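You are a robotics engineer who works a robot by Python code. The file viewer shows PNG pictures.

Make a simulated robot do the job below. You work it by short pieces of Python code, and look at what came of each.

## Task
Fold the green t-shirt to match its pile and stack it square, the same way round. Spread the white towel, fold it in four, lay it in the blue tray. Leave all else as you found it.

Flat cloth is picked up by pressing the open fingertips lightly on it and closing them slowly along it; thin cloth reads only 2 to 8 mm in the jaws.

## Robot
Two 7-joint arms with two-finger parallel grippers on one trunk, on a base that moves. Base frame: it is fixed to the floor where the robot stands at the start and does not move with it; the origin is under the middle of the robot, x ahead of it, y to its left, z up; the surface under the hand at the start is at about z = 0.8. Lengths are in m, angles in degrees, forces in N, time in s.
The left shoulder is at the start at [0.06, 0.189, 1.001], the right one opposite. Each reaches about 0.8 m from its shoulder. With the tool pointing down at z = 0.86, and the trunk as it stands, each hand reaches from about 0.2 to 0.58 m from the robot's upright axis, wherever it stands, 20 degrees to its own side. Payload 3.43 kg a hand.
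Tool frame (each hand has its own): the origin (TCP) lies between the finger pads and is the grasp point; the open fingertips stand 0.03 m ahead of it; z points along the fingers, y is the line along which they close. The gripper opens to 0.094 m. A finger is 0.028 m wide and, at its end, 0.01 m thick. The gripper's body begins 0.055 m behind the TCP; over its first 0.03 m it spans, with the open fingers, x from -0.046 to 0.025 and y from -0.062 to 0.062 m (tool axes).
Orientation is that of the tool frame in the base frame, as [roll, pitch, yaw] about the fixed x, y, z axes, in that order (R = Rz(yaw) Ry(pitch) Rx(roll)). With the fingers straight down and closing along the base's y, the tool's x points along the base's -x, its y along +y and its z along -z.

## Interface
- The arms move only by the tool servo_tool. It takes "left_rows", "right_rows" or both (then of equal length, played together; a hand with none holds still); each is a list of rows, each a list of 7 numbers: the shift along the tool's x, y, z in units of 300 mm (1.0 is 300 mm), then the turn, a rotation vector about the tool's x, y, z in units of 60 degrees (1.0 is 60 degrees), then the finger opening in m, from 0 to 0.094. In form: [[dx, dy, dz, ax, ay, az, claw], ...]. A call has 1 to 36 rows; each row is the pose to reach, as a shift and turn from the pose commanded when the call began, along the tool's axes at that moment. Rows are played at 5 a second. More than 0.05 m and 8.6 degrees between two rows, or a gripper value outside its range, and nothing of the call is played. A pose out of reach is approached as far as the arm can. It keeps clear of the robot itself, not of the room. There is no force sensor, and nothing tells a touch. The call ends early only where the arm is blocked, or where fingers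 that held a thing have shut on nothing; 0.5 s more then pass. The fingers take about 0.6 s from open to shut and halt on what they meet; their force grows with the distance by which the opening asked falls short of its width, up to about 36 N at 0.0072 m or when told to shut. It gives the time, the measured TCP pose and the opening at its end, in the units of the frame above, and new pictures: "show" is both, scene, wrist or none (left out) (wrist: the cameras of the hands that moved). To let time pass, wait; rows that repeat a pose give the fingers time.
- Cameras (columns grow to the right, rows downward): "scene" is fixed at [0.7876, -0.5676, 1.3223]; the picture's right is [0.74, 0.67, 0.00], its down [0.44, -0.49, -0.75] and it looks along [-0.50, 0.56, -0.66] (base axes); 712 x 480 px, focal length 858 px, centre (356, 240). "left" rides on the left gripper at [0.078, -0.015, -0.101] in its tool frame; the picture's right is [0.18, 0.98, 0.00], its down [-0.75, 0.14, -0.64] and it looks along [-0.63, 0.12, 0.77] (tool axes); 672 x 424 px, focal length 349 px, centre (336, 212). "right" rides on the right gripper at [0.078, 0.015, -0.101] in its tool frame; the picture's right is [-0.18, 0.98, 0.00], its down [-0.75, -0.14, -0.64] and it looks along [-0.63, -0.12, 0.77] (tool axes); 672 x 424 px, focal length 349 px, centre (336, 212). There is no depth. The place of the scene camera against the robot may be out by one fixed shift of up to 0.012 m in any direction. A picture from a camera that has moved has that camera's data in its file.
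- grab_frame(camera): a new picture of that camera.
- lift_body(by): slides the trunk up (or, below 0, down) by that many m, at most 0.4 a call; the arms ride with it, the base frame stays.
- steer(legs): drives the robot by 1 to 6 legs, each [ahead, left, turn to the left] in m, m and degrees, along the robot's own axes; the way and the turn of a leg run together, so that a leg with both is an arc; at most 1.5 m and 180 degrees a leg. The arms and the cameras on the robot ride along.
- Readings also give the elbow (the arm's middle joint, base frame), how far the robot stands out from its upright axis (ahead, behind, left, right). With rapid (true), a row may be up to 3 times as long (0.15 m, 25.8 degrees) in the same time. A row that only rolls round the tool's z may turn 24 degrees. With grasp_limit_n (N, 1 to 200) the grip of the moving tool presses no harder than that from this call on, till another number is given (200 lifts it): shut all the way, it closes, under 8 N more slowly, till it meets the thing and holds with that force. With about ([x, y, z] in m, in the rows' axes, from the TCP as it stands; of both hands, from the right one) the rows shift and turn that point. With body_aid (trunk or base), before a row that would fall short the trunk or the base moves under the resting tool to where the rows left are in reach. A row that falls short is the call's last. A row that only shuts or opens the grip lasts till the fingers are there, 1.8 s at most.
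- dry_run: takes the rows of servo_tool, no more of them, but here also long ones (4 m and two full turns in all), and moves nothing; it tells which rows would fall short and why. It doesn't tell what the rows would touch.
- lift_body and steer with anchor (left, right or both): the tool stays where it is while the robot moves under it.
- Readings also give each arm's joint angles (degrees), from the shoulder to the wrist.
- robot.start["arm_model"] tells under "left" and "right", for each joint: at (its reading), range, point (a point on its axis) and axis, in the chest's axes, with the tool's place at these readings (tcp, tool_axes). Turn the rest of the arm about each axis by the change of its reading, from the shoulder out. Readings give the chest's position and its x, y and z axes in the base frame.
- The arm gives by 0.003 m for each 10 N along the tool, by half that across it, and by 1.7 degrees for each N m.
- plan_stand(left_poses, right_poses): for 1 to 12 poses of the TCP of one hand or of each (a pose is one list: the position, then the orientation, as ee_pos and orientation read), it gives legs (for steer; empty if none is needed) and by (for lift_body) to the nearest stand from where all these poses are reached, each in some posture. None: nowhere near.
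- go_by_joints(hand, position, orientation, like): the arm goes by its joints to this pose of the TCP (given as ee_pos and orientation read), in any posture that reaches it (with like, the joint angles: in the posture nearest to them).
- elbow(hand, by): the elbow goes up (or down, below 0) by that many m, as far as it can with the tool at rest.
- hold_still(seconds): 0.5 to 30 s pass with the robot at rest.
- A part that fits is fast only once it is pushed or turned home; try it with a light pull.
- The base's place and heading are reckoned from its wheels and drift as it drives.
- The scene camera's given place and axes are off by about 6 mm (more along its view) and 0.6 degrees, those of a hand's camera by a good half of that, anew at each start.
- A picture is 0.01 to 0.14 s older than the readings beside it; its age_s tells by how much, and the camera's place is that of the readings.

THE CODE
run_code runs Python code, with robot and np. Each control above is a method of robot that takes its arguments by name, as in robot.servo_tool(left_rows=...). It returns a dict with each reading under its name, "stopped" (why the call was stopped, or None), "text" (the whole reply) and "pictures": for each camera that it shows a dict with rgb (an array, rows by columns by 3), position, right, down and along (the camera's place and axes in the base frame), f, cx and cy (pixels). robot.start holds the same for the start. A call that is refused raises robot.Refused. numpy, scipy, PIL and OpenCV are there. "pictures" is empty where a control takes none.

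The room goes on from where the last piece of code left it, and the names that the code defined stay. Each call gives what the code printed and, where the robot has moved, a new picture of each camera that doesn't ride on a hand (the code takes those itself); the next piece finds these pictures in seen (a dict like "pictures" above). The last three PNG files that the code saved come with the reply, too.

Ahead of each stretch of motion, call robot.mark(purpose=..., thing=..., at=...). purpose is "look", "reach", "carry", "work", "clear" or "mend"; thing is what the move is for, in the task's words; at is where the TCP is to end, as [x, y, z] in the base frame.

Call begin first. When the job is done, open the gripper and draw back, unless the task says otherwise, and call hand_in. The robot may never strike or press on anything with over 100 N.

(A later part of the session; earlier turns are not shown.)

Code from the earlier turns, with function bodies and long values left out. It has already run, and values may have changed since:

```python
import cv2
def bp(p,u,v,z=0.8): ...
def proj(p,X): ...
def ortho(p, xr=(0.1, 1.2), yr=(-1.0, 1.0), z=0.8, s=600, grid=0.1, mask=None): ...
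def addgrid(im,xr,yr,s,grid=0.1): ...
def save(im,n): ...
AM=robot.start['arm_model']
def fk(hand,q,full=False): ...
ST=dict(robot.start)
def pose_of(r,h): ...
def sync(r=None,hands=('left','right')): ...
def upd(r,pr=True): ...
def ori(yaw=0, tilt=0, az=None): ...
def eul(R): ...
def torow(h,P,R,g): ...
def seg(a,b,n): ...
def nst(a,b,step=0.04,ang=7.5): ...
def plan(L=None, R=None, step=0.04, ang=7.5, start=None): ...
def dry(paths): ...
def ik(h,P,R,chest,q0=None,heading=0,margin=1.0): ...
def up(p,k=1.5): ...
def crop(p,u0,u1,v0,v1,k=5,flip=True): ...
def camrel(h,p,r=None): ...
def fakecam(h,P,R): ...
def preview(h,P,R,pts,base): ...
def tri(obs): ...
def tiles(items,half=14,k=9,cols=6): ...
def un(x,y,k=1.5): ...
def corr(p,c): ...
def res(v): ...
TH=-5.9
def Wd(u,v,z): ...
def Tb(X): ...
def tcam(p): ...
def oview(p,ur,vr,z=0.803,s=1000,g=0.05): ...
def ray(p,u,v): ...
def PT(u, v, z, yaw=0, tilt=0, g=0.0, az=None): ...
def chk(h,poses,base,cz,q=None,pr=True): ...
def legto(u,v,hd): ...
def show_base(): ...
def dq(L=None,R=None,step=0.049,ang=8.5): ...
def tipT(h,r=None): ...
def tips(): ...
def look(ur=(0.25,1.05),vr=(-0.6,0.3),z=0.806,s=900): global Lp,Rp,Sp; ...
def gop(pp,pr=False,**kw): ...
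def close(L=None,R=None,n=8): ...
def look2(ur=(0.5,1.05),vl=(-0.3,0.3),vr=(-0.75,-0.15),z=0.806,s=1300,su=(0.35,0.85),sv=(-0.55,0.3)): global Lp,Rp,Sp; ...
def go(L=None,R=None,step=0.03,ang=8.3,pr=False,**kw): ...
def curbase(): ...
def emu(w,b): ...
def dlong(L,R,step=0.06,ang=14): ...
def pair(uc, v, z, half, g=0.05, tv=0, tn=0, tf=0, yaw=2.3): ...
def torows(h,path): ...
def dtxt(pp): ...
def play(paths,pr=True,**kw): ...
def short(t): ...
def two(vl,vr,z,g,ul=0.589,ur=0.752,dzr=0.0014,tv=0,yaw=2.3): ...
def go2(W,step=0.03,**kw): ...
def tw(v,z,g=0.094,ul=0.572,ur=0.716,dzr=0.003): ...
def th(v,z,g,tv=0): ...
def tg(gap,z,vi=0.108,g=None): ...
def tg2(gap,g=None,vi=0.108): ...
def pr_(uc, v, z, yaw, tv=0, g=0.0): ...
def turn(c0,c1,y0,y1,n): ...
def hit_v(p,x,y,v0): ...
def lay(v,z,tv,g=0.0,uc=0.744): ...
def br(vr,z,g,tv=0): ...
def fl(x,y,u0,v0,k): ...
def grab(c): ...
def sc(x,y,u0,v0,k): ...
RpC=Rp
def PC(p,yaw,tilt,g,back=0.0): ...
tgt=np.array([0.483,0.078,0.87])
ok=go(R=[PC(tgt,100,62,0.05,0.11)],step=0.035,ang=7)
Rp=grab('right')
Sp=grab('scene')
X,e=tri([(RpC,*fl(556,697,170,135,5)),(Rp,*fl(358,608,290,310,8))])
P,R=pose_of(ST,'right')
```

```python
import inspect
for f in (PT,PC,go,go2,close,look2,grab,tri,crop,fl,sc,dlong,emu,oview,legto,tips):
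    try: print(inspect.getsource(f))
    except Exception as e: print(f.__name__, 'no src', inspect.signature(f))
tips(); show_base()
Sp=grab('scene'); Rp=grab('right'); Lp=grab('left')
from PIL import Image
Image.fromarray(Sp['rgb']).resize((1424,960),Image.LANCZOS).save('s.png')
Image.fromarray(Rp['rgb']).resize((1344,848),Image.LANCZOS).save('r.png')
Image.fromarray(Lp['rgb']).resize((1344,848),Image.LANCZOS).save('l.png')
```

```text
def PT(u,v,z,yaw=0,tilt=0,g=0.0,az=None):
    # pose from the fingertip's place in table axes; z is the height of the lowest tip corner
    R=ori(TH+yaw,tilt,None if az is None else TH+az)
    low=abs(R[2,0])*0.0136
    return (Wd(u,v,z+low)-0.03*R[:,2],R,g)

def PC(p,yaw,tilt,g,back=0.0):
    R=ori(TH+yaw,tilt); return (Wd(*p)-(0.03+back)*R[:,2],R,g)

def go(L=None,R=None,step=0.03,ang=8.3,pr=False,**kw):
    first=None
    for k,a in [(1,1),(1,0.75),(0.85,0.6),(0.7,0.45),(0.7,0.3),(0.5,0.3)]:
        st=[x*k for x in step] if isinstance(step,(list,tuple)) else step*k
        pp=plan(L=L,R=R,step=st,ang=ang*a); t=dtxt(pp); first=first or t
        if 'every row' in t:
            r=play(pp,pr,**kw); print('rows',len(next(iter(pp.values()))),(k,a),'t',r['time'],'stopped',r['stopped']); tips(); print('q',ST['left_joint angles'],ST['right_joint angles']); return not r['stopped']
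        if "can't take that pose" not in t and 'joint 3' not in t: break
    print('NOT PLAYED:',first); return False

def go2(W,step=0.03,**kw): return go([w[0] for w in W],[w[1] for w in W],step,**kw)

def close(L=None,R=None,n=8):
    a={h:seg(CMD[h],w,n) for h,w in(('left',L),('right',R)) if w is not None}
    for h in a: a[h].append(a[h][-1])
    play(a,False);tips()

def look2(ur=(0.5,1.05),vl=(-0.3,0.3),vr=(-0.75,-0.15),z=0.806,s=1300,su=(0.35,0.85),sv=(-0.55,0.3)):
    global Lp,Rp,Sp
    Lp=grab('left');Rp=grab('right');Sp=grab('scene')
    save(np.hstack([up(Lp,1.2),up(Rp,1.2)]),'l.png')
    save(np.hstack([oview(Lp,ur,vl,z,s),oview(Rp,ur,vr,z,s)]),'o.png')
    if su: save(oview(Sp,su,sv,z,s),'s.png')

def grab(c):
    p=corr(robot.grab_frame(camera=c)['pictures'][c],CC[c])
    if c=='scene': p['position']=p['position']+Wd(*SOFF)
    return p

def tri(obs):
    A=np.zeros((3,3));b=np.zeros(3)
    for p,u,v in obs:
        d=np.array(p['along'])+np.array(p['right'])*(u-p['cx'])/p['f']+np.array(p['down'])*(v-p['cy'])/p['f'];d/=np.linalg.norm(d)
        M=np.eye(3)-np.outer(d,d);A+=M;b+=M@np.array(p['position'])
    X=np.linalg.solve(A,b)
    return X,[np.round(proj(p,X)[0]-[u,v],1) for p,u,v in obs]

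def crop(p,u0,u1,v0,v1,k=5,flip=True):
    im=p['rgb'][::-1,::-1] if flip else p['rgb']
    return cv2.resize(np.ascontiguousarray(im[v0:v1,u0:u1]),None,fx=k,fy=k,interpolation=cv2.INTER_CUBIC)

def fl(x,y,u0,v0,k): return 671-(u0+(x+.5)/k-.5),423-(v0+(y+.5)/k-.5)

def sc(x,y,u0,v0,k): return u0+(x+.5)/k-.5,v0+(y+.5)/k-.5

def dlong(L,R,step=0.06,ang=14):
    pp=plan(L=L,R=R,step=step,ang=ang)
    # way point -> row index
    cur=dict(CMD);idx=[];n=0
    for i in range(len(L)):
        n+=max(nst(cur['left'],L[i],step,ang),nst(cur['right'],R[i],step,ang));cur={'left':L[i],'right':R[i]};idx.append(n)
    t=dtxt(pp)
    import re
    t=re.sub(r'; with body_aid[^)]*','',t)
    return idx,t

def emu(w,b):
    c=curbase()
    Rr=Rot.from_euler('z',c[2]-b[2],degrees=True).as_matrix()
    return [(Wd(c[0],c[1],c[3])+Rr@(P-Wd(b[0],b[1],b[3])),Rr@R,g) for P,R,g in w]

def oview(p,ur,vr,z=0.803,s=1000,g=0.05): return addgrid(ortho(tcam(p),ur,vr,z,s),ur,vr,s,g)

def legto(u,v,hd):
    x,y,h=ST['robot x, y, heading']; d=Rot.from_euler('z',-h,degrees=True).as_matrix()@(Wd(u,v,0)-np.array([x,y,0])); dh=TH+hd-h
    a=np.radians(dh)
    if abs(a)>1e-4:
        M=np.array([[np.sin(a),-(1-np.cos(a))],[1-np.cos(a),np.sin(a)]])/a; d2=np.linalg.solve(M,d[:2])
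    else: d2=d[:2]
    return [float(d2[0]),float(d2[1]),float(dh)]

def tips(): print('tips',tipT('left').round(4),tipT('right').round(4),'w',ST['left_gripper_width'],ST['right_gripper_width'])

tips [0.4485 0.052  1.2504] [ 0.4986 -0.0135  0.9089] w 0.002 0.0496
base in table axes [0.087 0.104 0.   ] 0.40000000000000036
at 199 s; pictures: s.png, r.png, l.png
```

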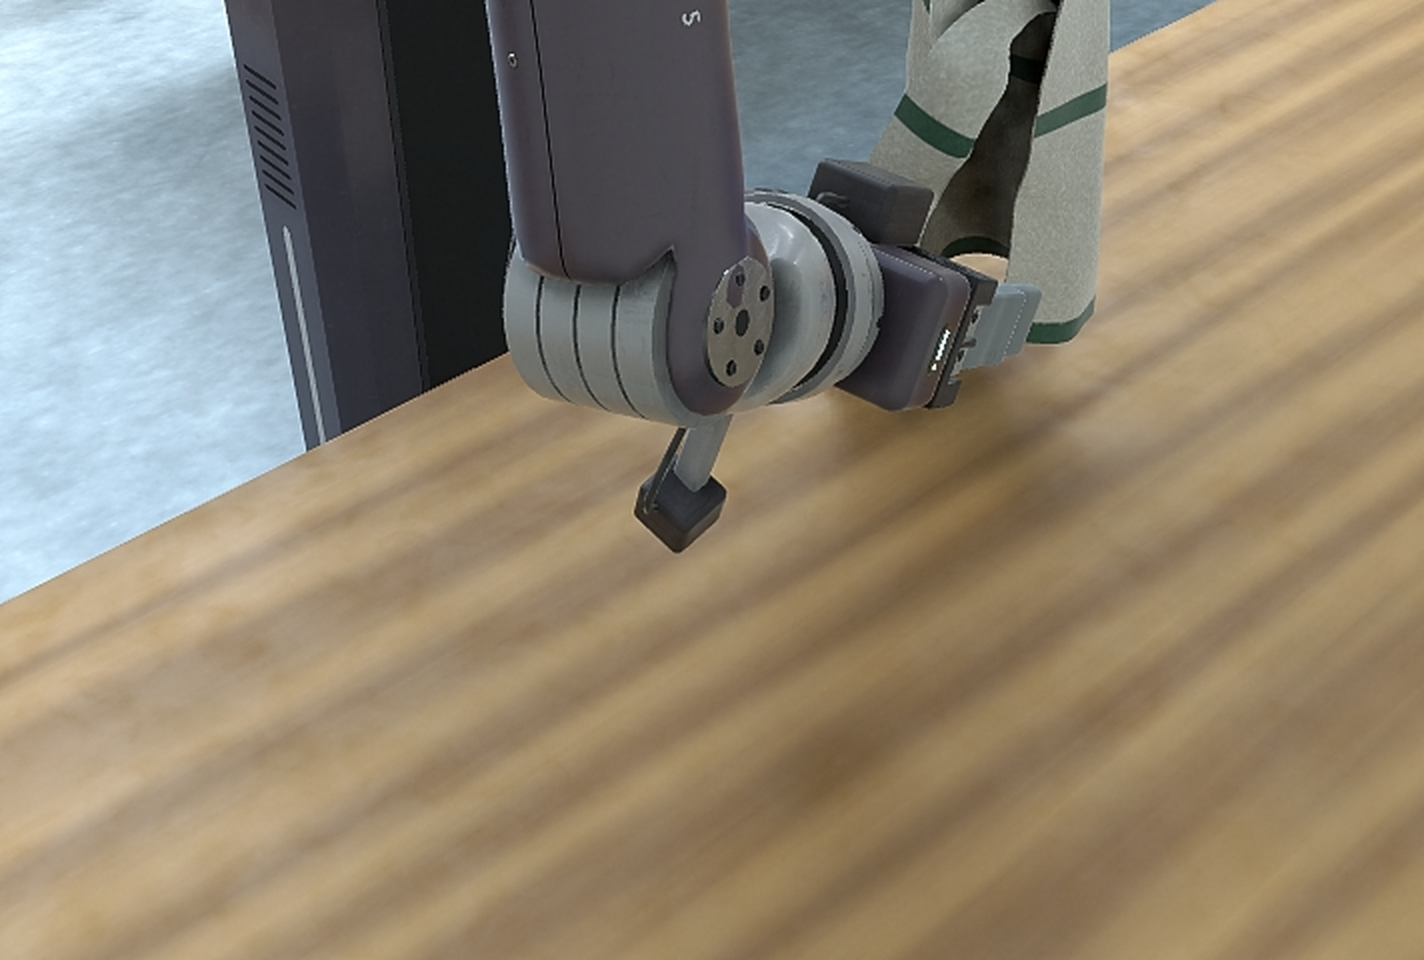

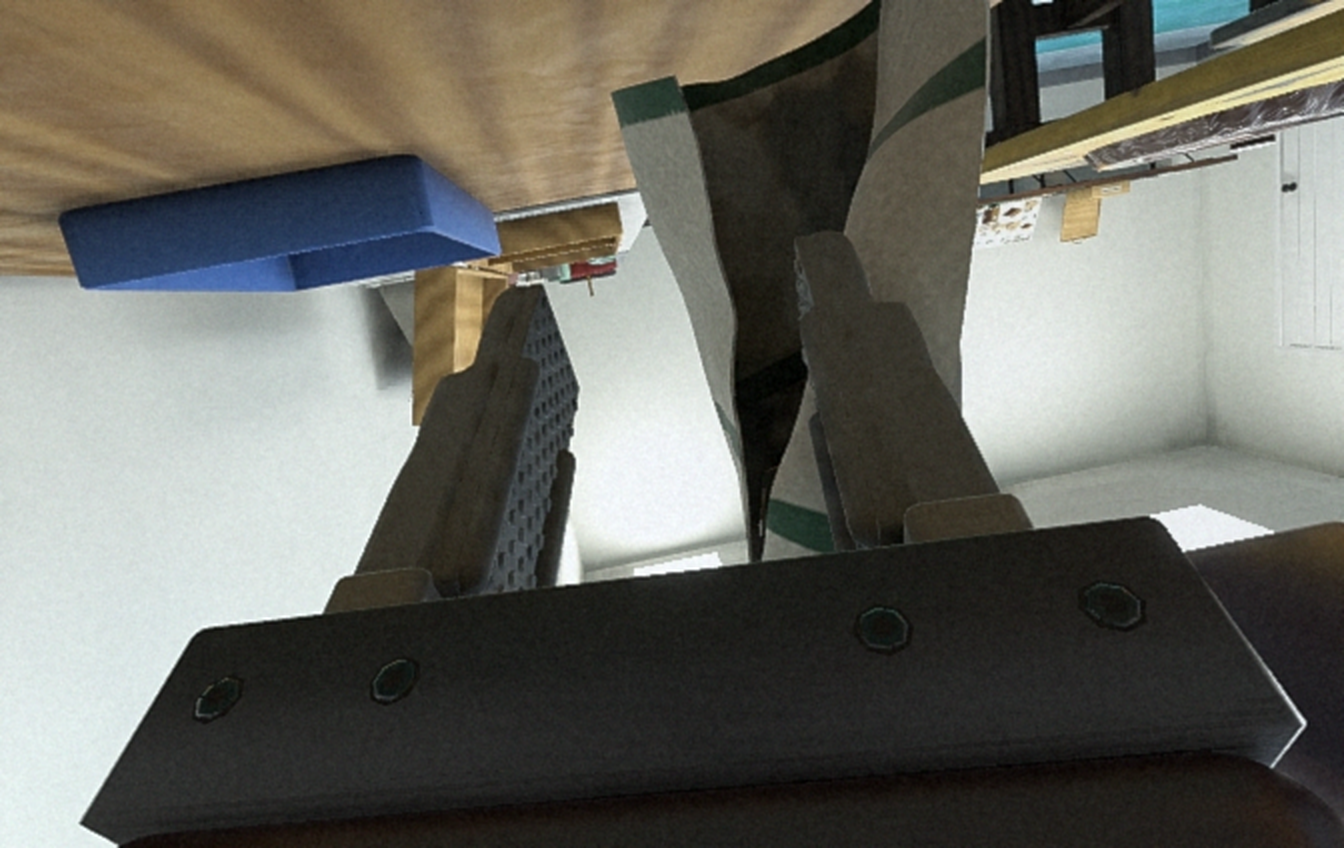

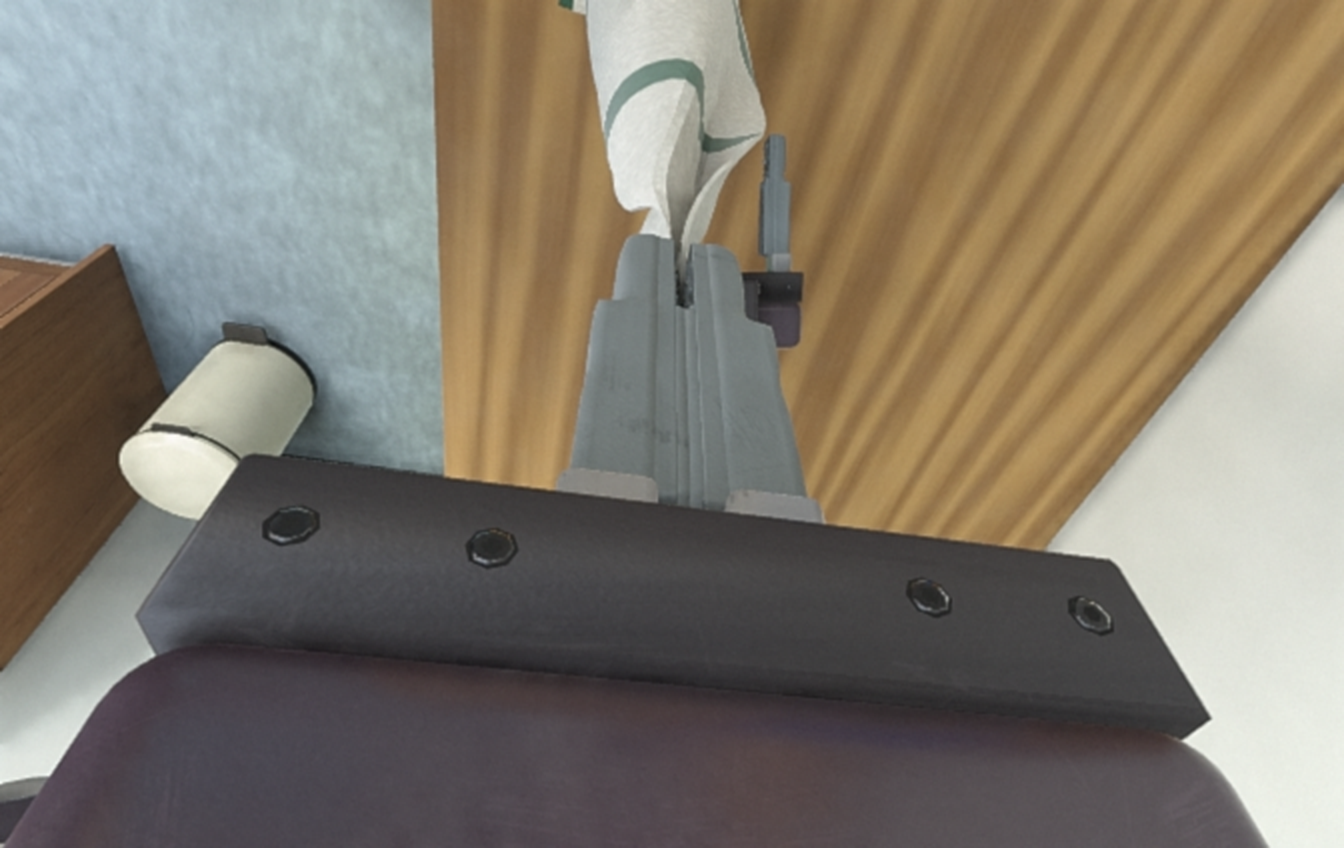

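```python
Sp=grab('scene'); Rp=grab('right')
tg=PC([0.485,0.066,0.872],100,62,0.05)
im=cv2.resize(Rp['rgb'],None,fx=2,fy=2,interpolation=cv2.INTER_CUBIC).copy()
ims=cv2.resize(Sp['rgb'],None,fx=2,fy=2,interpolation=cv2.INTER_CUBIC).copy()
P,R,g=tg
for s,c in((-1,(255,0,0)),(1,(0,255,255)),(0,(255,255,0))):
    pts=[P+R@np.array([x,s*0.025,z]) for x,z in((-0.014,0),(-0.014,0.03),(0.014,0.03),(0.014,0))]
    for I,p in((im,Rp),(ims,Sp)):
        q=np.array([proj(p,X)[0] for X in pts])*2+0.5
        cv2.polylines(I,[q.astype(np.int32)],True,c,1)
save(im,'r.png'); save(cv2.resize(ims[50:450,850:1250],None,fx=2,fy=2),'s.png')
```

```text
at 199 s; pictures: r.png, s.png
```

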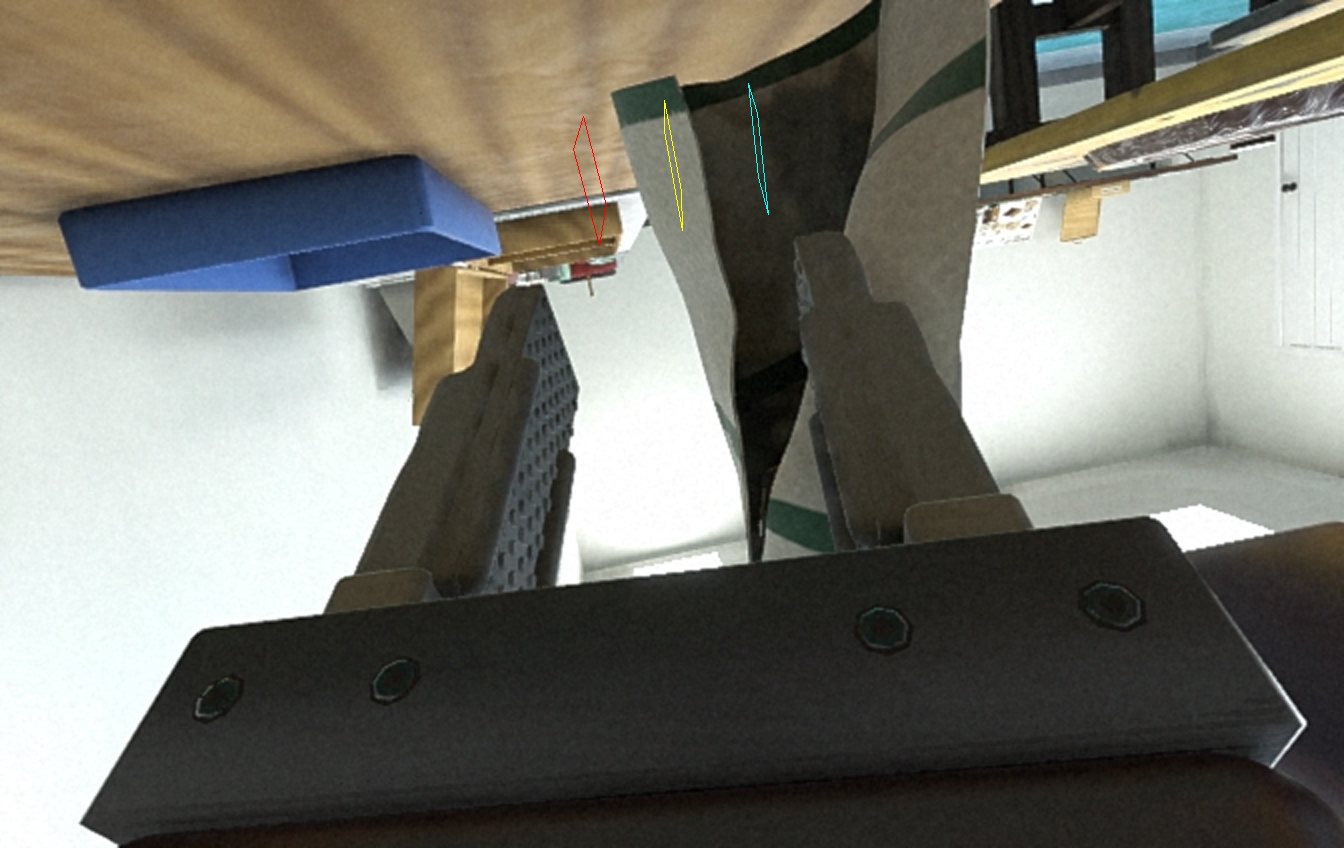

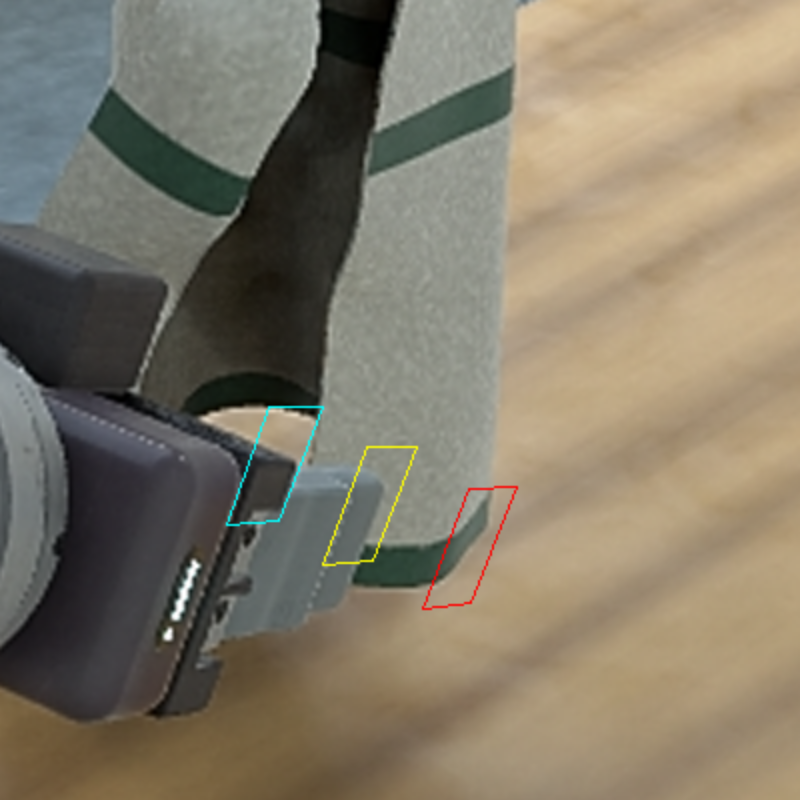

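```python
robot.mark(purpose='reach',thing='second corner of the white towel',at=[float(x) for x in tg[0]])
if go(R=[tg],step=0.022):
    close(R=(tg[0],tg[1],0.0),n=4)
Sp=grab('scene'); Rp=grab('right')
save(cv2.resize(Rp['rgb'],None,fx=1.5,fy=1.5,interpolation=cv2.INTER_CUBIC),'r.png')
```

```text
rows 5 (1, 1) t 200.6 stopped None
tips [0.4483 0.0523 1.2504] [0.4842 0.0697 0.8595] w 0.002 0.0496
q [-38.7, 11.5, 23.7, 93.5, -0.1, 51.3, -51.5] [7.6, 103.1, 5.8, 61.0, -112.3, -65.5, 10.6]
tips [0.4483 0.052  1.2504] [0.4838 0.0693 0.8599] w 0.002 0.0062
at 207 s; pictures: scene, r.png
```

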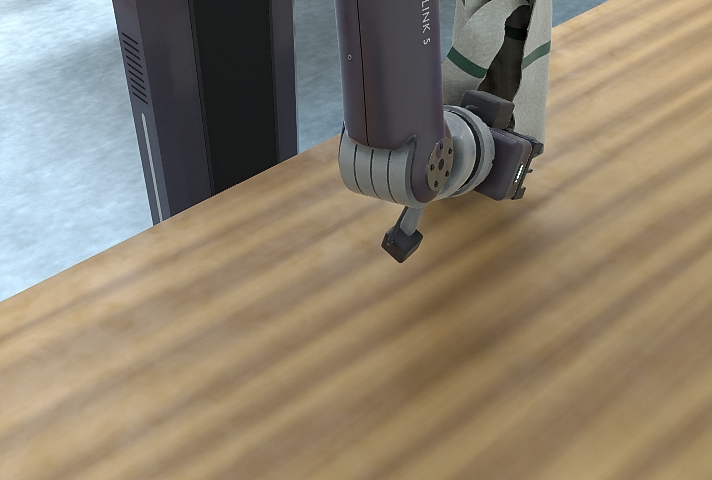

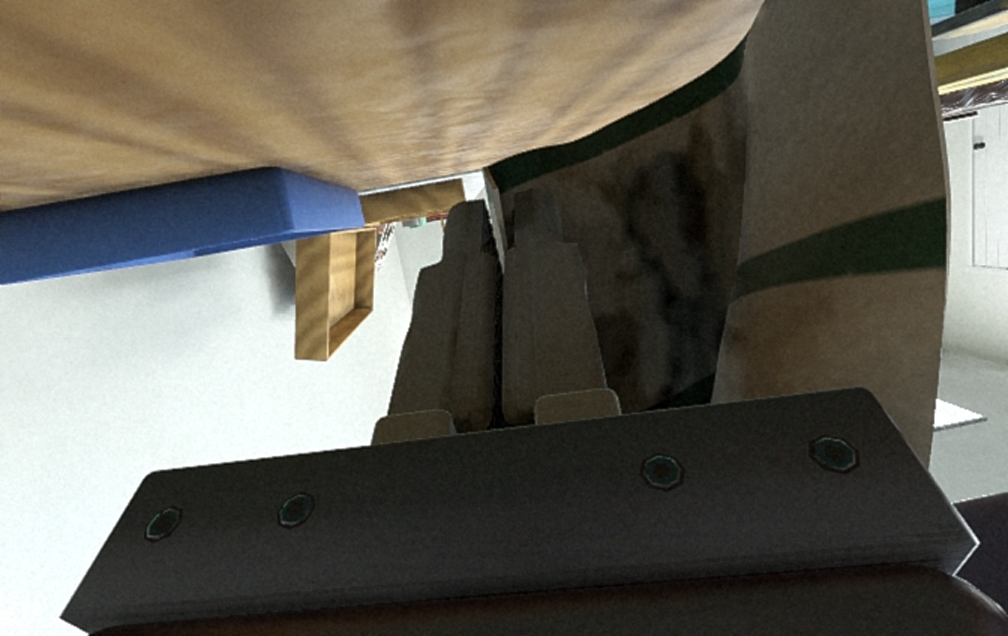

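```python
print(AM['right']['range'])
W1=[(PT(0.465,0.065,1.25,-110),PT(0.50,-0.07,0.915,96,46)),
    (PT(0.515,0.095,1.23,-137),PT(0.54,-0.165,0.99,92,26)),
    (PT(0.575,0.12,1.185,-164),PT(0.585,-0.22,1.06,90,8)),
    (PT(0.64,0.13,1.13,-186),PT(0.64,-0.24,1.12,90,-8))]
for l,r in W1: print(np.linalg.norm(l[0]+0.03*l[1][:,2]-(r[0]-0.014*r[1][:,0])).round(3))
W2=[(PT(0.67,0.13,1.06,-186),PT(0.67,-0.24,1.05,90,-8)),
    (PT(0.55,0.13,0.95,-190),PT(0.55,-0.24,0.94,90,10,az=0)),
    (PT(0.42,0.13,0.85,-195,15,az=0),PT(0.42,-0.24,0.845,90,25,az=0)),
    (PT(0.35,0.13,0.812,-195,25,az=0),PT(0.35,-0.24,0.812,90,35,az=0))]
W=W1+W2
print(dlong([w[0] for w in W],[w[1] for w in W]))
cb=curbase()
chk('left',[w[0] for w in W],cb[:3],cb[3]); chk('right',[w[1] for w in W],cb[:3],cb[3]);
```

```text
[[-129.0, 129.0], [-18.0, 155.0], [-26.0, 95.0], [2.0, 147.0], [-164.0, 164.0], [-115.0, 55.0], [-172.0, 172.0]]
0.331
0.33
0.343
0.353
([3, 6, 8, 10, 12, 15, 18, 20], "left hand would fall short: row 20 (row 20: the arm would meet the robot's body; short by 0.034 m and 4.0 degrees; the last pose is in reach with the trunk moved by -0.35 m)\nright hand would fall short: row 9, 10, 11, 12, 13, 14 (row 9: joint 3, 5 at its end (1 is at the shoulder); short by 0.043 m and 10.0 degrees; another posture of the arm reaches the last pose)")
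left [0.465 0.065 1.28 ] err 0.0 0.0 [-36.  13.  23.  91.   0.  52. -74.]
left [0.515 0.095 1.26 ] err 0.0 0.0 [ -29.   20.   23.   86.    0.   52. -109.]
left [0.575 0.12  1.215] err 0.0 0.0 [ -22.   32.   21.   76.   -0.   51. -142.]
left [0.64 0.13 1.16] err 0.0 0.0 [ -19.   51.   15.   60.   -0.   54. -168.]
left [0.67 0.13 1.09] err 0.0 0.0 [ -18.   70.    5.   51.   -0.   54. -169.]
left [0.55 0.13 0.98] err 0.0 0.0 [ -22.   61.   23.   73.   -0.   23. -168.]
left [0.412 0.13  0.882] err 1.3 1.5 [ -37.   93.  -12.  118.   15.  -32. -171.]
left [0.337 0.13  0.845] err 0.0 0.0 [ -57.  103.   -7.  117.   28.  -50. -159.]
right [ 0.502 -0.091  0.946] err 0.0 0.0 [  23.   83.    7.   79. -127.  -52.   12.]
right [ 0.54  -0.178  1.023] err 0.0 0.0 [  25.   67.    4.   88. -143.  -40.   30.]
right [ 0.585 -0.224  1.092] err 1.2 2.6 [  22.   64.  -12.   95. -163.  -36.   54.]
right [ 0.64  -0.236  1.152] err 8.0 17.6 [  21.   58.  -12.   94. -163.  -32.   54.]
right [ 0.67  -0.236  1.082] err 8.6 17.5 [  20.   71.  -12.   82. -163.  -30.   55.]
right [ 0.545 -0.24   0.97 ] err 0.0 0.0 [  24.   59.   25.   82. -138.   -6.   25.]
right [ 0.407 -0.24   0.872] err 10.0 15.7 [  28.   45.   94.   35. -163.   11.   48.]
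right [ 0.333 -0.24   0.837] err 26.7 25.4 [  25.   61.   94.   39. -163.   43.   57.]
at 207 s; pictures: scene
```

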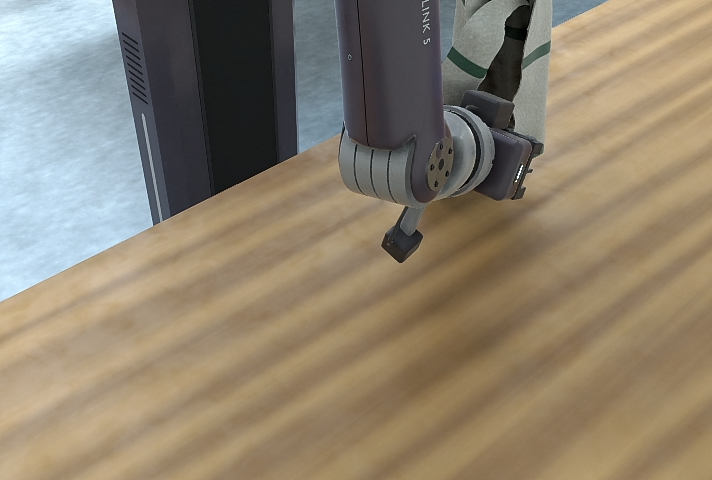

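```python
W1=[(PT(0.465,0.065,1.25,-110),PT(0.50,-0.07,0.905,96,48)),
    (PT(0.515,0.095,1.23,-137),PT(0.54,-0.165,0.975,92,34)),
    (PT(0.575,0.12,1.185,-164),PT(0.585,-0.22,1.05,90,24)),
    (PT(0.64,0.13,1.13,-186),PT(0.64,-0.235,1.115,90,24,az=70))]
for l,r in W1: print(np.linalg.norm(l[0]+0.03*l[1][:,2]-(r[0]-0.014*r[1][:,0])).round(3))
W2=[(PT(0.68,0.13,1.06,-186,5,az=0),PT(0.68,-0.235,1.045,90,24,az=60)),
    (PT(0.56,0.13,0.95,-190,5,az=0),PT(0.56,-0.235,0.94,90,24,az=55)),
    (PT(0.44,0.13,0.85,-195,10,az=0),PT(0.44,-0.235,0.845,90,25,az=30)),
    (PT(0.38,0.13,0.812,-195,20,az=0),PT(0.38,-0.235,0.812,90,30,az=10))]
W=W1+W2
print(dlong([w[0] for w in W],[w[1] for w in W]))
chk('left',[w[0] for w in W],cb[:3],cb[3]); chk('right',[w[1] for w in W],cb[:3],cb[3]);
```

```text
0.34
0.342
0.353
0.364
([3, 6, 8, 10, 12, 15, 18, 20], "left hand would fall short: row 20 (row 20: the arm would meet the robot's body; short by 0.004 m and 0.0 degrees; another posture of the arm reaches the last pose)")
left [0.465 0.065 1.28 ] err 0.0 0.0 [-36.  13.  23.  91.   0.  52. -74.]
left [0.515 0.095 1.26 ] err 0.0 0.0 [ -29.   20.   23.   86.    0.   52. -109.]
left [0.575 0.12  1.215] err 0.0 0.0 [ -22.   32.   21.   76.   -0.   51. -142.]
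left [0.64 0.13 1.16] err 0.0 0.0 [ -19.   51.   15.   60.   -0.   54. -168.]
left [0.677 0.13  1.091] err 0.0 0.0 [ -18.   64.   13.   50.   -2.   48. -167.]
left [0.557 0.13  0.981] err 0.0 0.0 [ -23.   56.   32.   69.   -6.   18. -162.]
left [0.435 0.13  0.882] err 1.2 2.4 [ -32.   91.  -12.  113.    9.  -21. -171.]
left [0.37  0.13  0.845] err 0.0 0.0 [ -47.  100.   -7.  114.   22.  -42. -167.]
right [ 0.502 -0.092  0.935] err 0.0 0.0 [  24.   86.    7.   75. -127.  -54.   13.]
right [ 0.541 -0.182  1.007] err 0.0 0.0 [  29.   73.    3.   81. -140.  -49.   26.]
right [ 0.585 -0.232  1.083] err 0.0 0.0 [  28.   67.   -3.   79. -153.  -52.   43.]
right [ 0.636 -0.246  1.148] err 0.0 0.0 [  28.   64.   -6.   74. -151.  -55.   44.]
right [ 0.674 -0.246  1.077] err 0.0 0.0 [  26.   77.   -7.   62. -148.  -50.   43.]
right [ 0.553 -0.245  0.972] err 0.0 0.0 [  33.   68.   16.   78. -123.  -29.    5.]
right [ 0.429 -0.241  0.875] err 0.0 0.0 [ 45.  61.  60.  61. -72. -25. -62.]
right [ 0.365 -0.238  0.839] err 0.0 0.0 [ 56.  63.  78.  47. -54. -34. -94.]
at 207 s; pictures: scene
```

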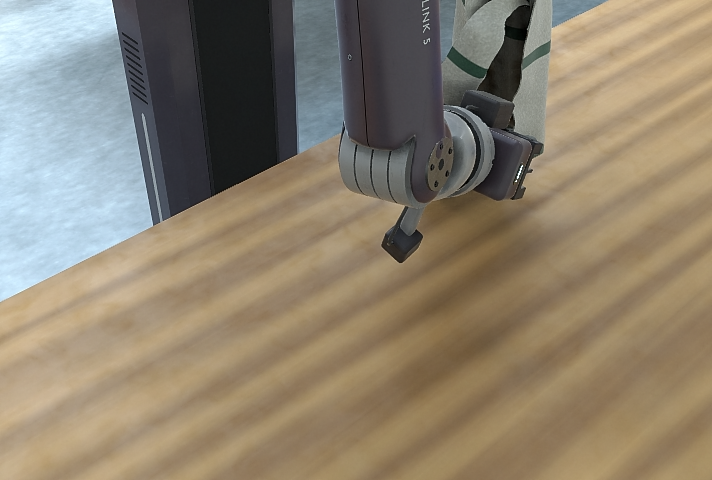

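```python
W1[2]=(PT(0.575,0.12,1.185,-164),PT(0.585,-0.215,1.05,90,24))
W1[3]=(PT(0.64,0.13,1.13,-186),PT(0.64,-0.226,1.115,90,24,az=70))
robot.mark(purpose='work',thing='spread the white towel',at=[float(x) for x in W1[-1][1][0]])
go2(W1,step=0.035)
Lp=grab('left');Rp=grab('right');Sp=grab('scene')
save(up(Lp,1.5),'l.png');save(up(Rp,1.5),'r.png');save(cv2.resize(Sp['rgb'],None,fx=2,fy=2,interpolation=cv2.INTER_CUBIC),'s.png')
```

```text
rows 16 (1, 1) t 211.2 stopped None
tips [0.6388 0.1315 1.1305] [ 0.6389 -0.2222  1.114 ] w 0.002 0.0062
q [-18.2, 48.5, 17.5, 60.8, -0.1, 53.2, -167.8] [26.6, 60.3, -3.2, 76.9, -149.1, -53.1, 43.2]
at 212 s; pictures: scene, l.png, r.png, s.png
```

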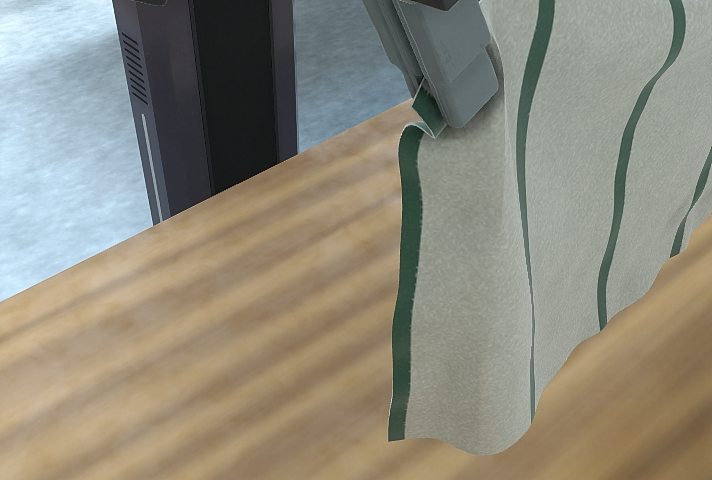

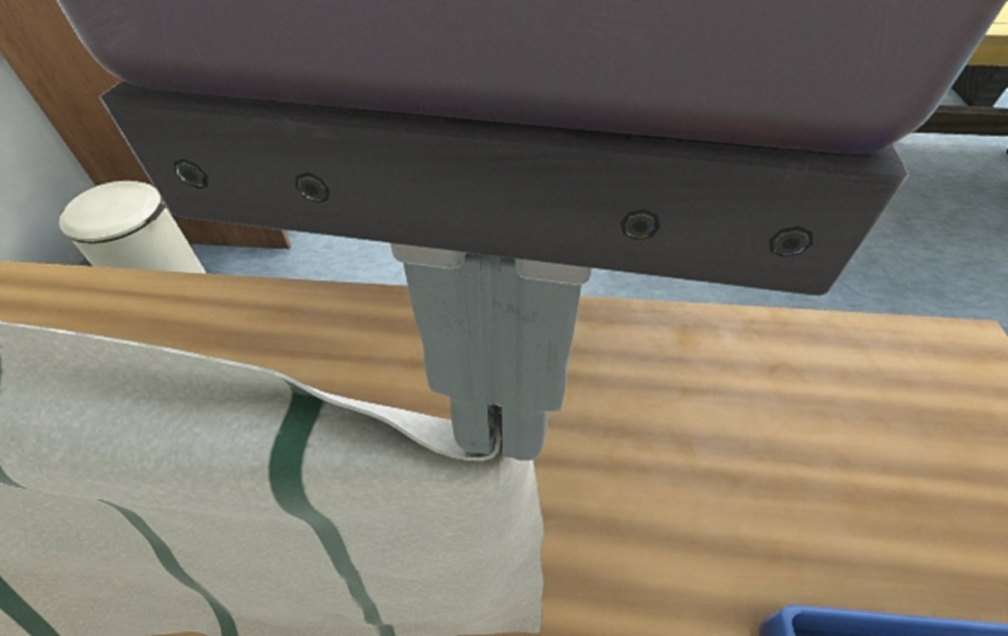

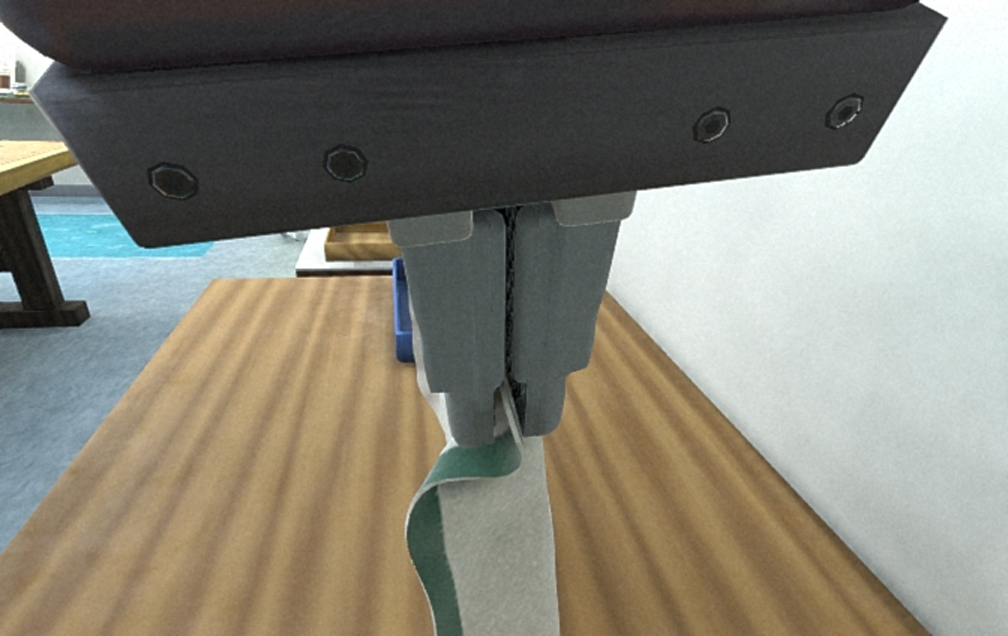

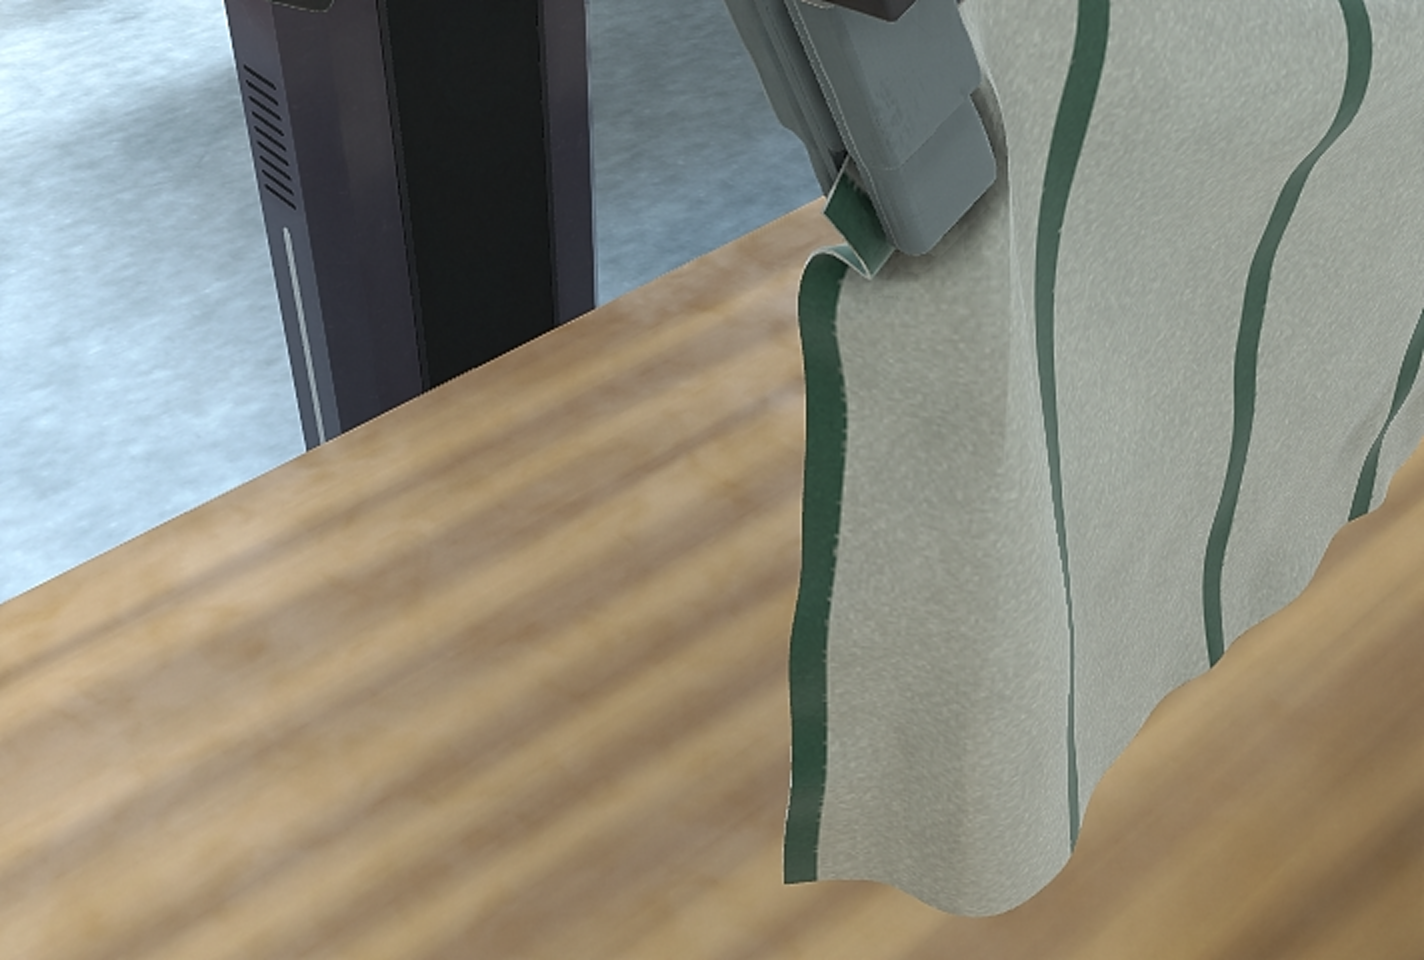

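```python
def bpu(p,x,y,u):
    o=Tb(p['position']); X=Tb(bp(p,x,y,0.8)); d=X-o; t=(u-o[0])/d[0]; return o+t*d
def bpv(p,x,y,v):
    o=Tb(p['position']); X=Tb(bp(p,x,y,0.8)); d=X-o; t=(v-o[1])/d[1]; return o+t*d
for nm,(x,y) in dict(c2=(785,883),s1=(1075,852),s2=(1215,668),s3=(1355,520),c1=(826,212),tip=(920,255)).items():
    print(nm,[bpu(Sp,x/2-.25,y/2-.25,u).round(3) for u in(0.61,0.63,0.65)])
for nm,(x,y) in dict(e0=(0,322),e1=(150,347),e2=(285,380),e3=(470,460),b=(541,632),b2=(60,636)).items():
    print(nm,[bpu(Lp,*fl(x,y,0,0,1.5),u).round(3) for u in(0.63,0.645)])
print(Tb(Sp['position']))
```

```text
c2 [array([ 0.61 , -0.218,  0.824]), array([ 0.63 , -0.24 ,  0.865]), array([ 0.65 , -0.261,  0.906])]
s1 [array([ 0.61 , -0.02 ,  0.664]), array([ 0.63 , -0.058,  0.718]), array([ 0.65 , -0.096,  0.772])]
s2 [array([0.61 , 0.069, 0.726]), array([0.63 , 0.024, 0.775]), array([ 0.65 , -0.021,  0.824])]
s3 [array([0.61 , 0.175, 0.757]), array([0.63 , 0.121, 0.803]), array([0.65 , 0.068, 0.85 ])]
c1 [array([ 0.61 , -0.219,  1.099]), array([ 0.63 , -0.241,  1.118]), array([ 0.65 , -0.262,  1.136])]
tip [array([ 0.61 , -0.182,  1.07 ]), array([ 0.63 , -0.206,  1.091]), array([ 0.65 , -0.231,  1.112])]
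e0 [array([ 0.63 , -0.021,  1.145]), array([0.645, 0.007, 1.165])]
e1 [array([0.63 , 0.022, 1.137]), array([0.645, 0.042, 1.159])]
e2 [array([0.63 , 0.06 , 1.123]), array([0.645, 0.073, 1.148])]
e3 [array([0.63 , 0.118, 1.073]), array([0.645, 0.122, 1.106])]
b [array([0.63 , 0.165, 0.73 ]), array([0.645, 0.161, 0.822])]
b2 [array([ 0.63 , -0.553,  0.331]), array([ 0.645, -0.435,  0.491])]
[ 0.8546 -0.4813  1.3255]
at 212 s; pictures: none, as the robot has not moved
```

```python
W2=[(PT(0.685,0.133,1.085,-186,6,az=0),PT(0.69,-0.226,1.07,90,24,az=60)),
    (PT(0.66,0.133,1.045,-186,5,az=0),PT(0.667,-0.226,1.03,90,24,az=60)),
    (PT(0.55,0.133,0.96,-188,5,az=0),PT(0.56,-0.226,0.95,90,24,az=55)),
    (PT(0.44,0.133,0.86,-190,8,az=0),PT(0.45,-0.226,0.853,90,25,az=30)),
    (PT(0.375,0.133,0.815,-190,12,az=0),PT(0.39,-0.226,0.812,90,32,az=10))]
robot.mark(purpose='work',thing='spread the white towel',at=[float(x) for x in W2[-1][1][0]])
go2(W2,step=0.028)
Lp=grab('left');Rp=grab('right');Sp=grab('scene')
save(np.hstack([up(Lp,1.2),up(Rp,1.2)]),'l.png');save(oview(Sp,(0.28,0.78),(-0.35,0.3),0.803,1500),'o.png')
```

```text
rows 19 (1, 1) t 216.5 stopped None
tips [0.3736 0.1348 0.815 ] [ 0.389  -0.2212  0.8091] w 0.002 0.0062
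q [-41.3, 49.8, 96.7, 28.8, -120.2, 9.0, -29.2] [52.9, 69.8, 65.4, 60.7, -45.2, -41.6, -101.8]
at 217 s; pictures: scene, l.png, o.png
```

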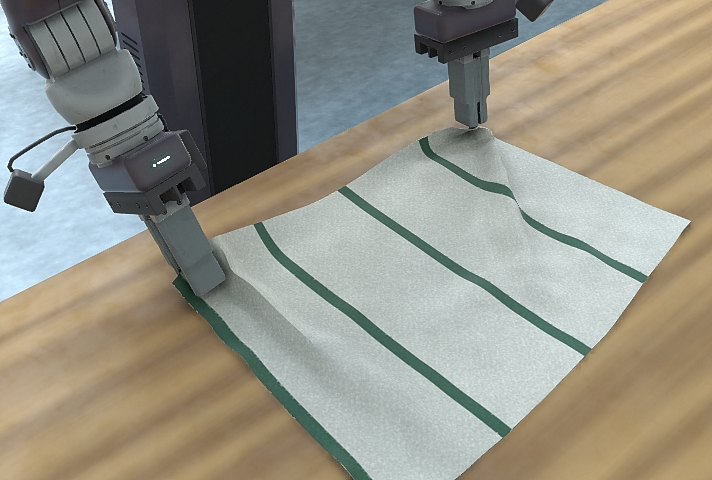

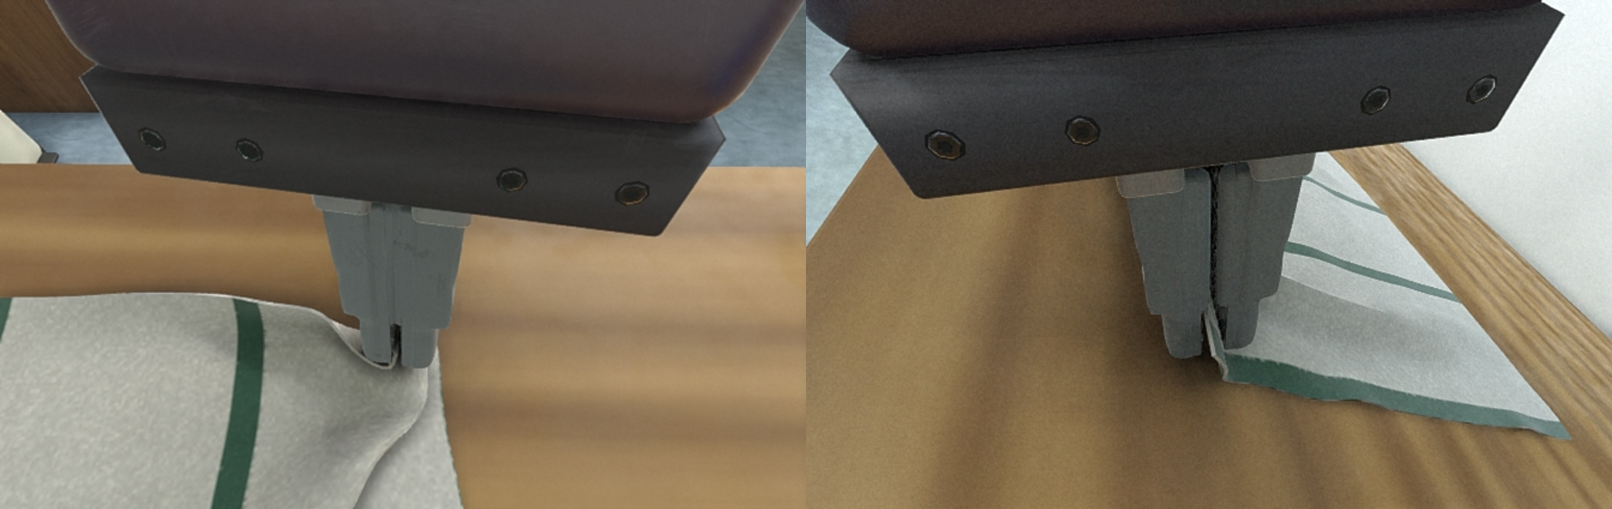

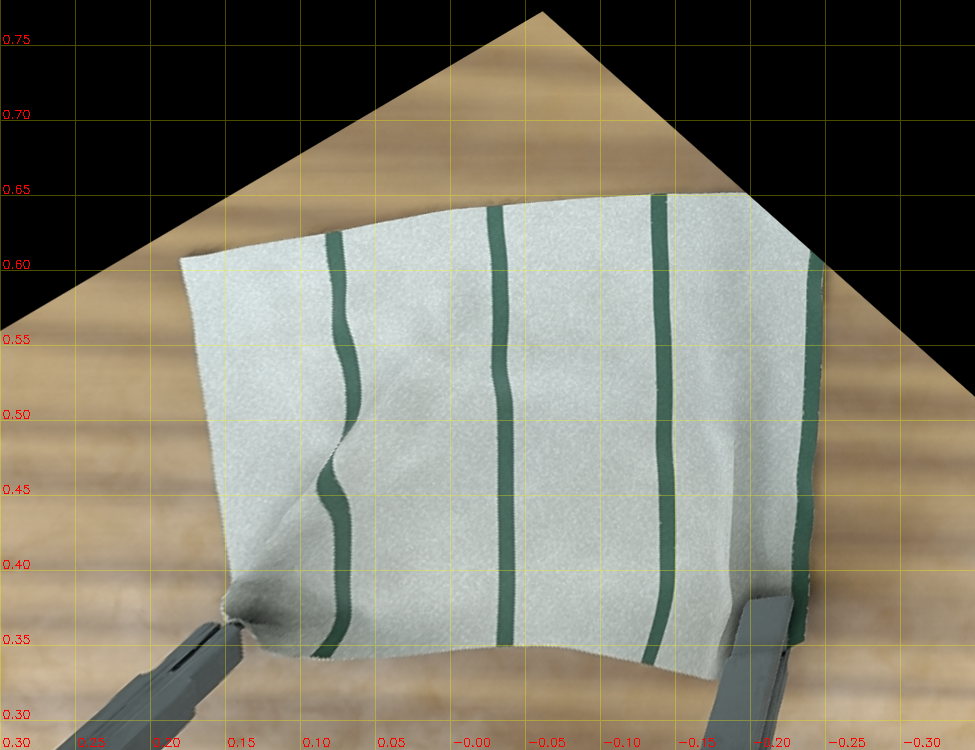

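```python
A=[(PT(0.358,0.163,0.809,-190,14,az=-45),PT(0.383,-0.238,0.811,90,32,az=5))]
def backoff(p,d,g,dz=0): return (p[0]-d*p[1][:,2]+np.array([0,0,dz]),p[1],g)
B=[(backoff(A[0][0],0.003,0.022,0.002),backoff(A[0][1],0.002,0.024,0.004)),
   (backoff(A[0][0],0.035,0.035),backoff(A[0][1],0.04,0.035,0.003)),
   (PT(0.355,0.165,0.89,-90,0,0.04),PT(0.36,-0.225,0.89,90,0,0.04))]
W=A+B
print(dtxt(plan(L=[w[0] for w in W],R=[w[1] for w in W],step=[0.012,0.01,0.02,0.03],ang=8.3)))
chk('left',[w[0] for w in W],cb[:3],cb[3]); chk('right',[w[1] for w in W],cb[:3],cb[3]);
print(ST['left_elbow'] if 'left_elbow' in ST else [k for k in ST])
```

```text
left hand would fall short: row 3, 4, 5, 6, 7, 8, 9, 10, 11, 12 (row 3: joint 3, 5 at its end (1 is at the shoulder); short by 0.012 m and 4.0 degrees; another posture of the arm reaches the last pose; with body_aid the robot looks for a place from which the rows are in reach)
left [0.353 0.168 0.841] err 4.3 7.1 [ -36.   51.   94.   38. -163.   15.    9.]
left [0.352 0.169 0.846] err 4.3 7.2 [ -36.   50.   94.   40. -163.   15.    9.]
left [0.347 0.174 0.875] err 4.6 7.8 [ -36.   41.   94.   51. -163.   17.   10.]
left [0.355 0.165 0.92 ] err 0.0 0.0 [ -32.   33.   84.   64. -116.   -0.   57.]
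right [ 0.367 -0.239  0.837] err 0.0 0.0 [  56.   70.   66.   60.  -45.  -41. -105.]
right [ 0.366 -0.239  0.843] err 0.0 0.0 [  57.   68.   66.   61.  -45.  -41. -105.]
right [ 0.346 -0.241  0.874] err 0.0 0.0 [  62.   60.   70.   68.  -47.  -42. -109.]
right [ 0.36  -0.225  0.92 ] err 0.0 0.0 [  34.   46.   60.   82.    0.   -8. -124.]
[0.298, 0.144, 1.315]
at 217 s; pictures: scene
```

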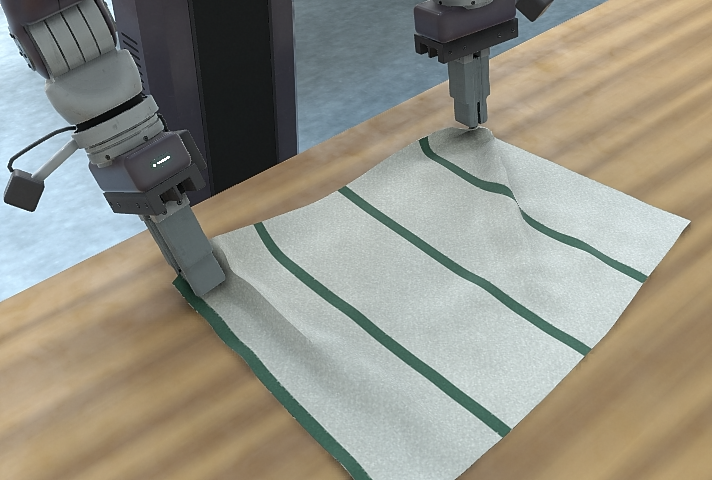

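```python
for (t1,az1,t2,az2) in[(0,0,0,0),(8,20,6,90),(5,90,8,120),(10,0,5,60)]:
    A=[(PT(0.358,0.163,0.809,-190,t1,az=az1),PT(0.383,-0.238,0.811,90,32,az=5))]
    B=[(backoff(A[0][0],0.003,0.022,0.002),backoff(A[0][1],0.002,0.024,0.004)),
       (PT(0.352,0.172,0.845,-185,t2,0.035,az=az2),backoff(A[0][1],0.04,0.035,0.003)),
       (PT(0.355,0.165,0.89,-90,0,0.04),PT(0.36,-0.225,0.89,90,0,0.04))]
    W=A+B
    print((t1,az1),short(dtxt(plan(L=[w[0] for w in W],R=[w[1] for w in W],step=[0.012,0.01,0.02,0.03],ang=8.3))))
    chk('left',[w[0] for w in W],cb[:3],cb[3])
```

```text
(0, 0) every row is in reach
left [0.358 0.163 0.839] err 0.0 0.0 [ -32.   56.   81.   44. -125.   -0.  -34.]
left [0.358 0.163 0.844] err 0.0 0.0 [ -32.   54.   81.   45. -125.   -0.  -34.]
left [0.352 0.172 0.875] err 0.0 0.0 [ -31.   43.   88.   49. -123.   -0.  -32.]
left [0.355 0.165 0.92 ] err 0.0 0.0 [-32.  33.  84.  64. -75.  -0.  16.]
(8, 20) every row is in reach
left [0.354 0.162 0.84 ] err 0.0 0.0 [ -38.   52.   90.   37. -119.    8.  -33.]
left [0.354 0.161 0.845] err 0.0 0.0 [ -38.   51.   91.   38. -119.    8.  -33.]
left [0.352 0.169 0.875] err 0.0 0.0 [ -36.   52.   68.   65. -112.    5.  -38.]
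left [0.355 0.165 0.92 ] err 0.0 0.0 [-32.  33.  84.  64. -66.  -0.   8.]
(5, 90) every row is in reach
left [0.358 0.16  0.839] err 0.0 0.0 [ -36.   62.   63.   59. -114.    4.  -41.]
left [0.358 0.16  0.844] err 0.0 0.0 [ -36.   61.   64.   60. -114.    4.  -41.]
left [0.354 0.168 0.876] err 0.0 0.0 [ -34.   61.   50.   77. -109.    4.  -42.]
left [0.355 0.165 0.92 ] err 0.0 0.0 [-32.  48.  55.  87.  -0. -11. -59.]
(10, 0) every row is in reach
left [0.353 0.163 0.841] err 0.0 0.0 [ -38.   51.   94.   36. -146.   11.   -7.]
left [0.352 0.163 0.846] err 0.0 0.0 [ -38.   49.   94.   38. -147.   11.   -6.]
left [0.351 0.17  0.875] err 0.0 0.0 [ -36.   49.   74.   63. -136.    7.  -13.]
left [0.355 0.165 0.92 ] err 0.0 0.0 [-32.  33.  84.  64. -91.  -0.  32.]
at 217 s; pictures: scene
```

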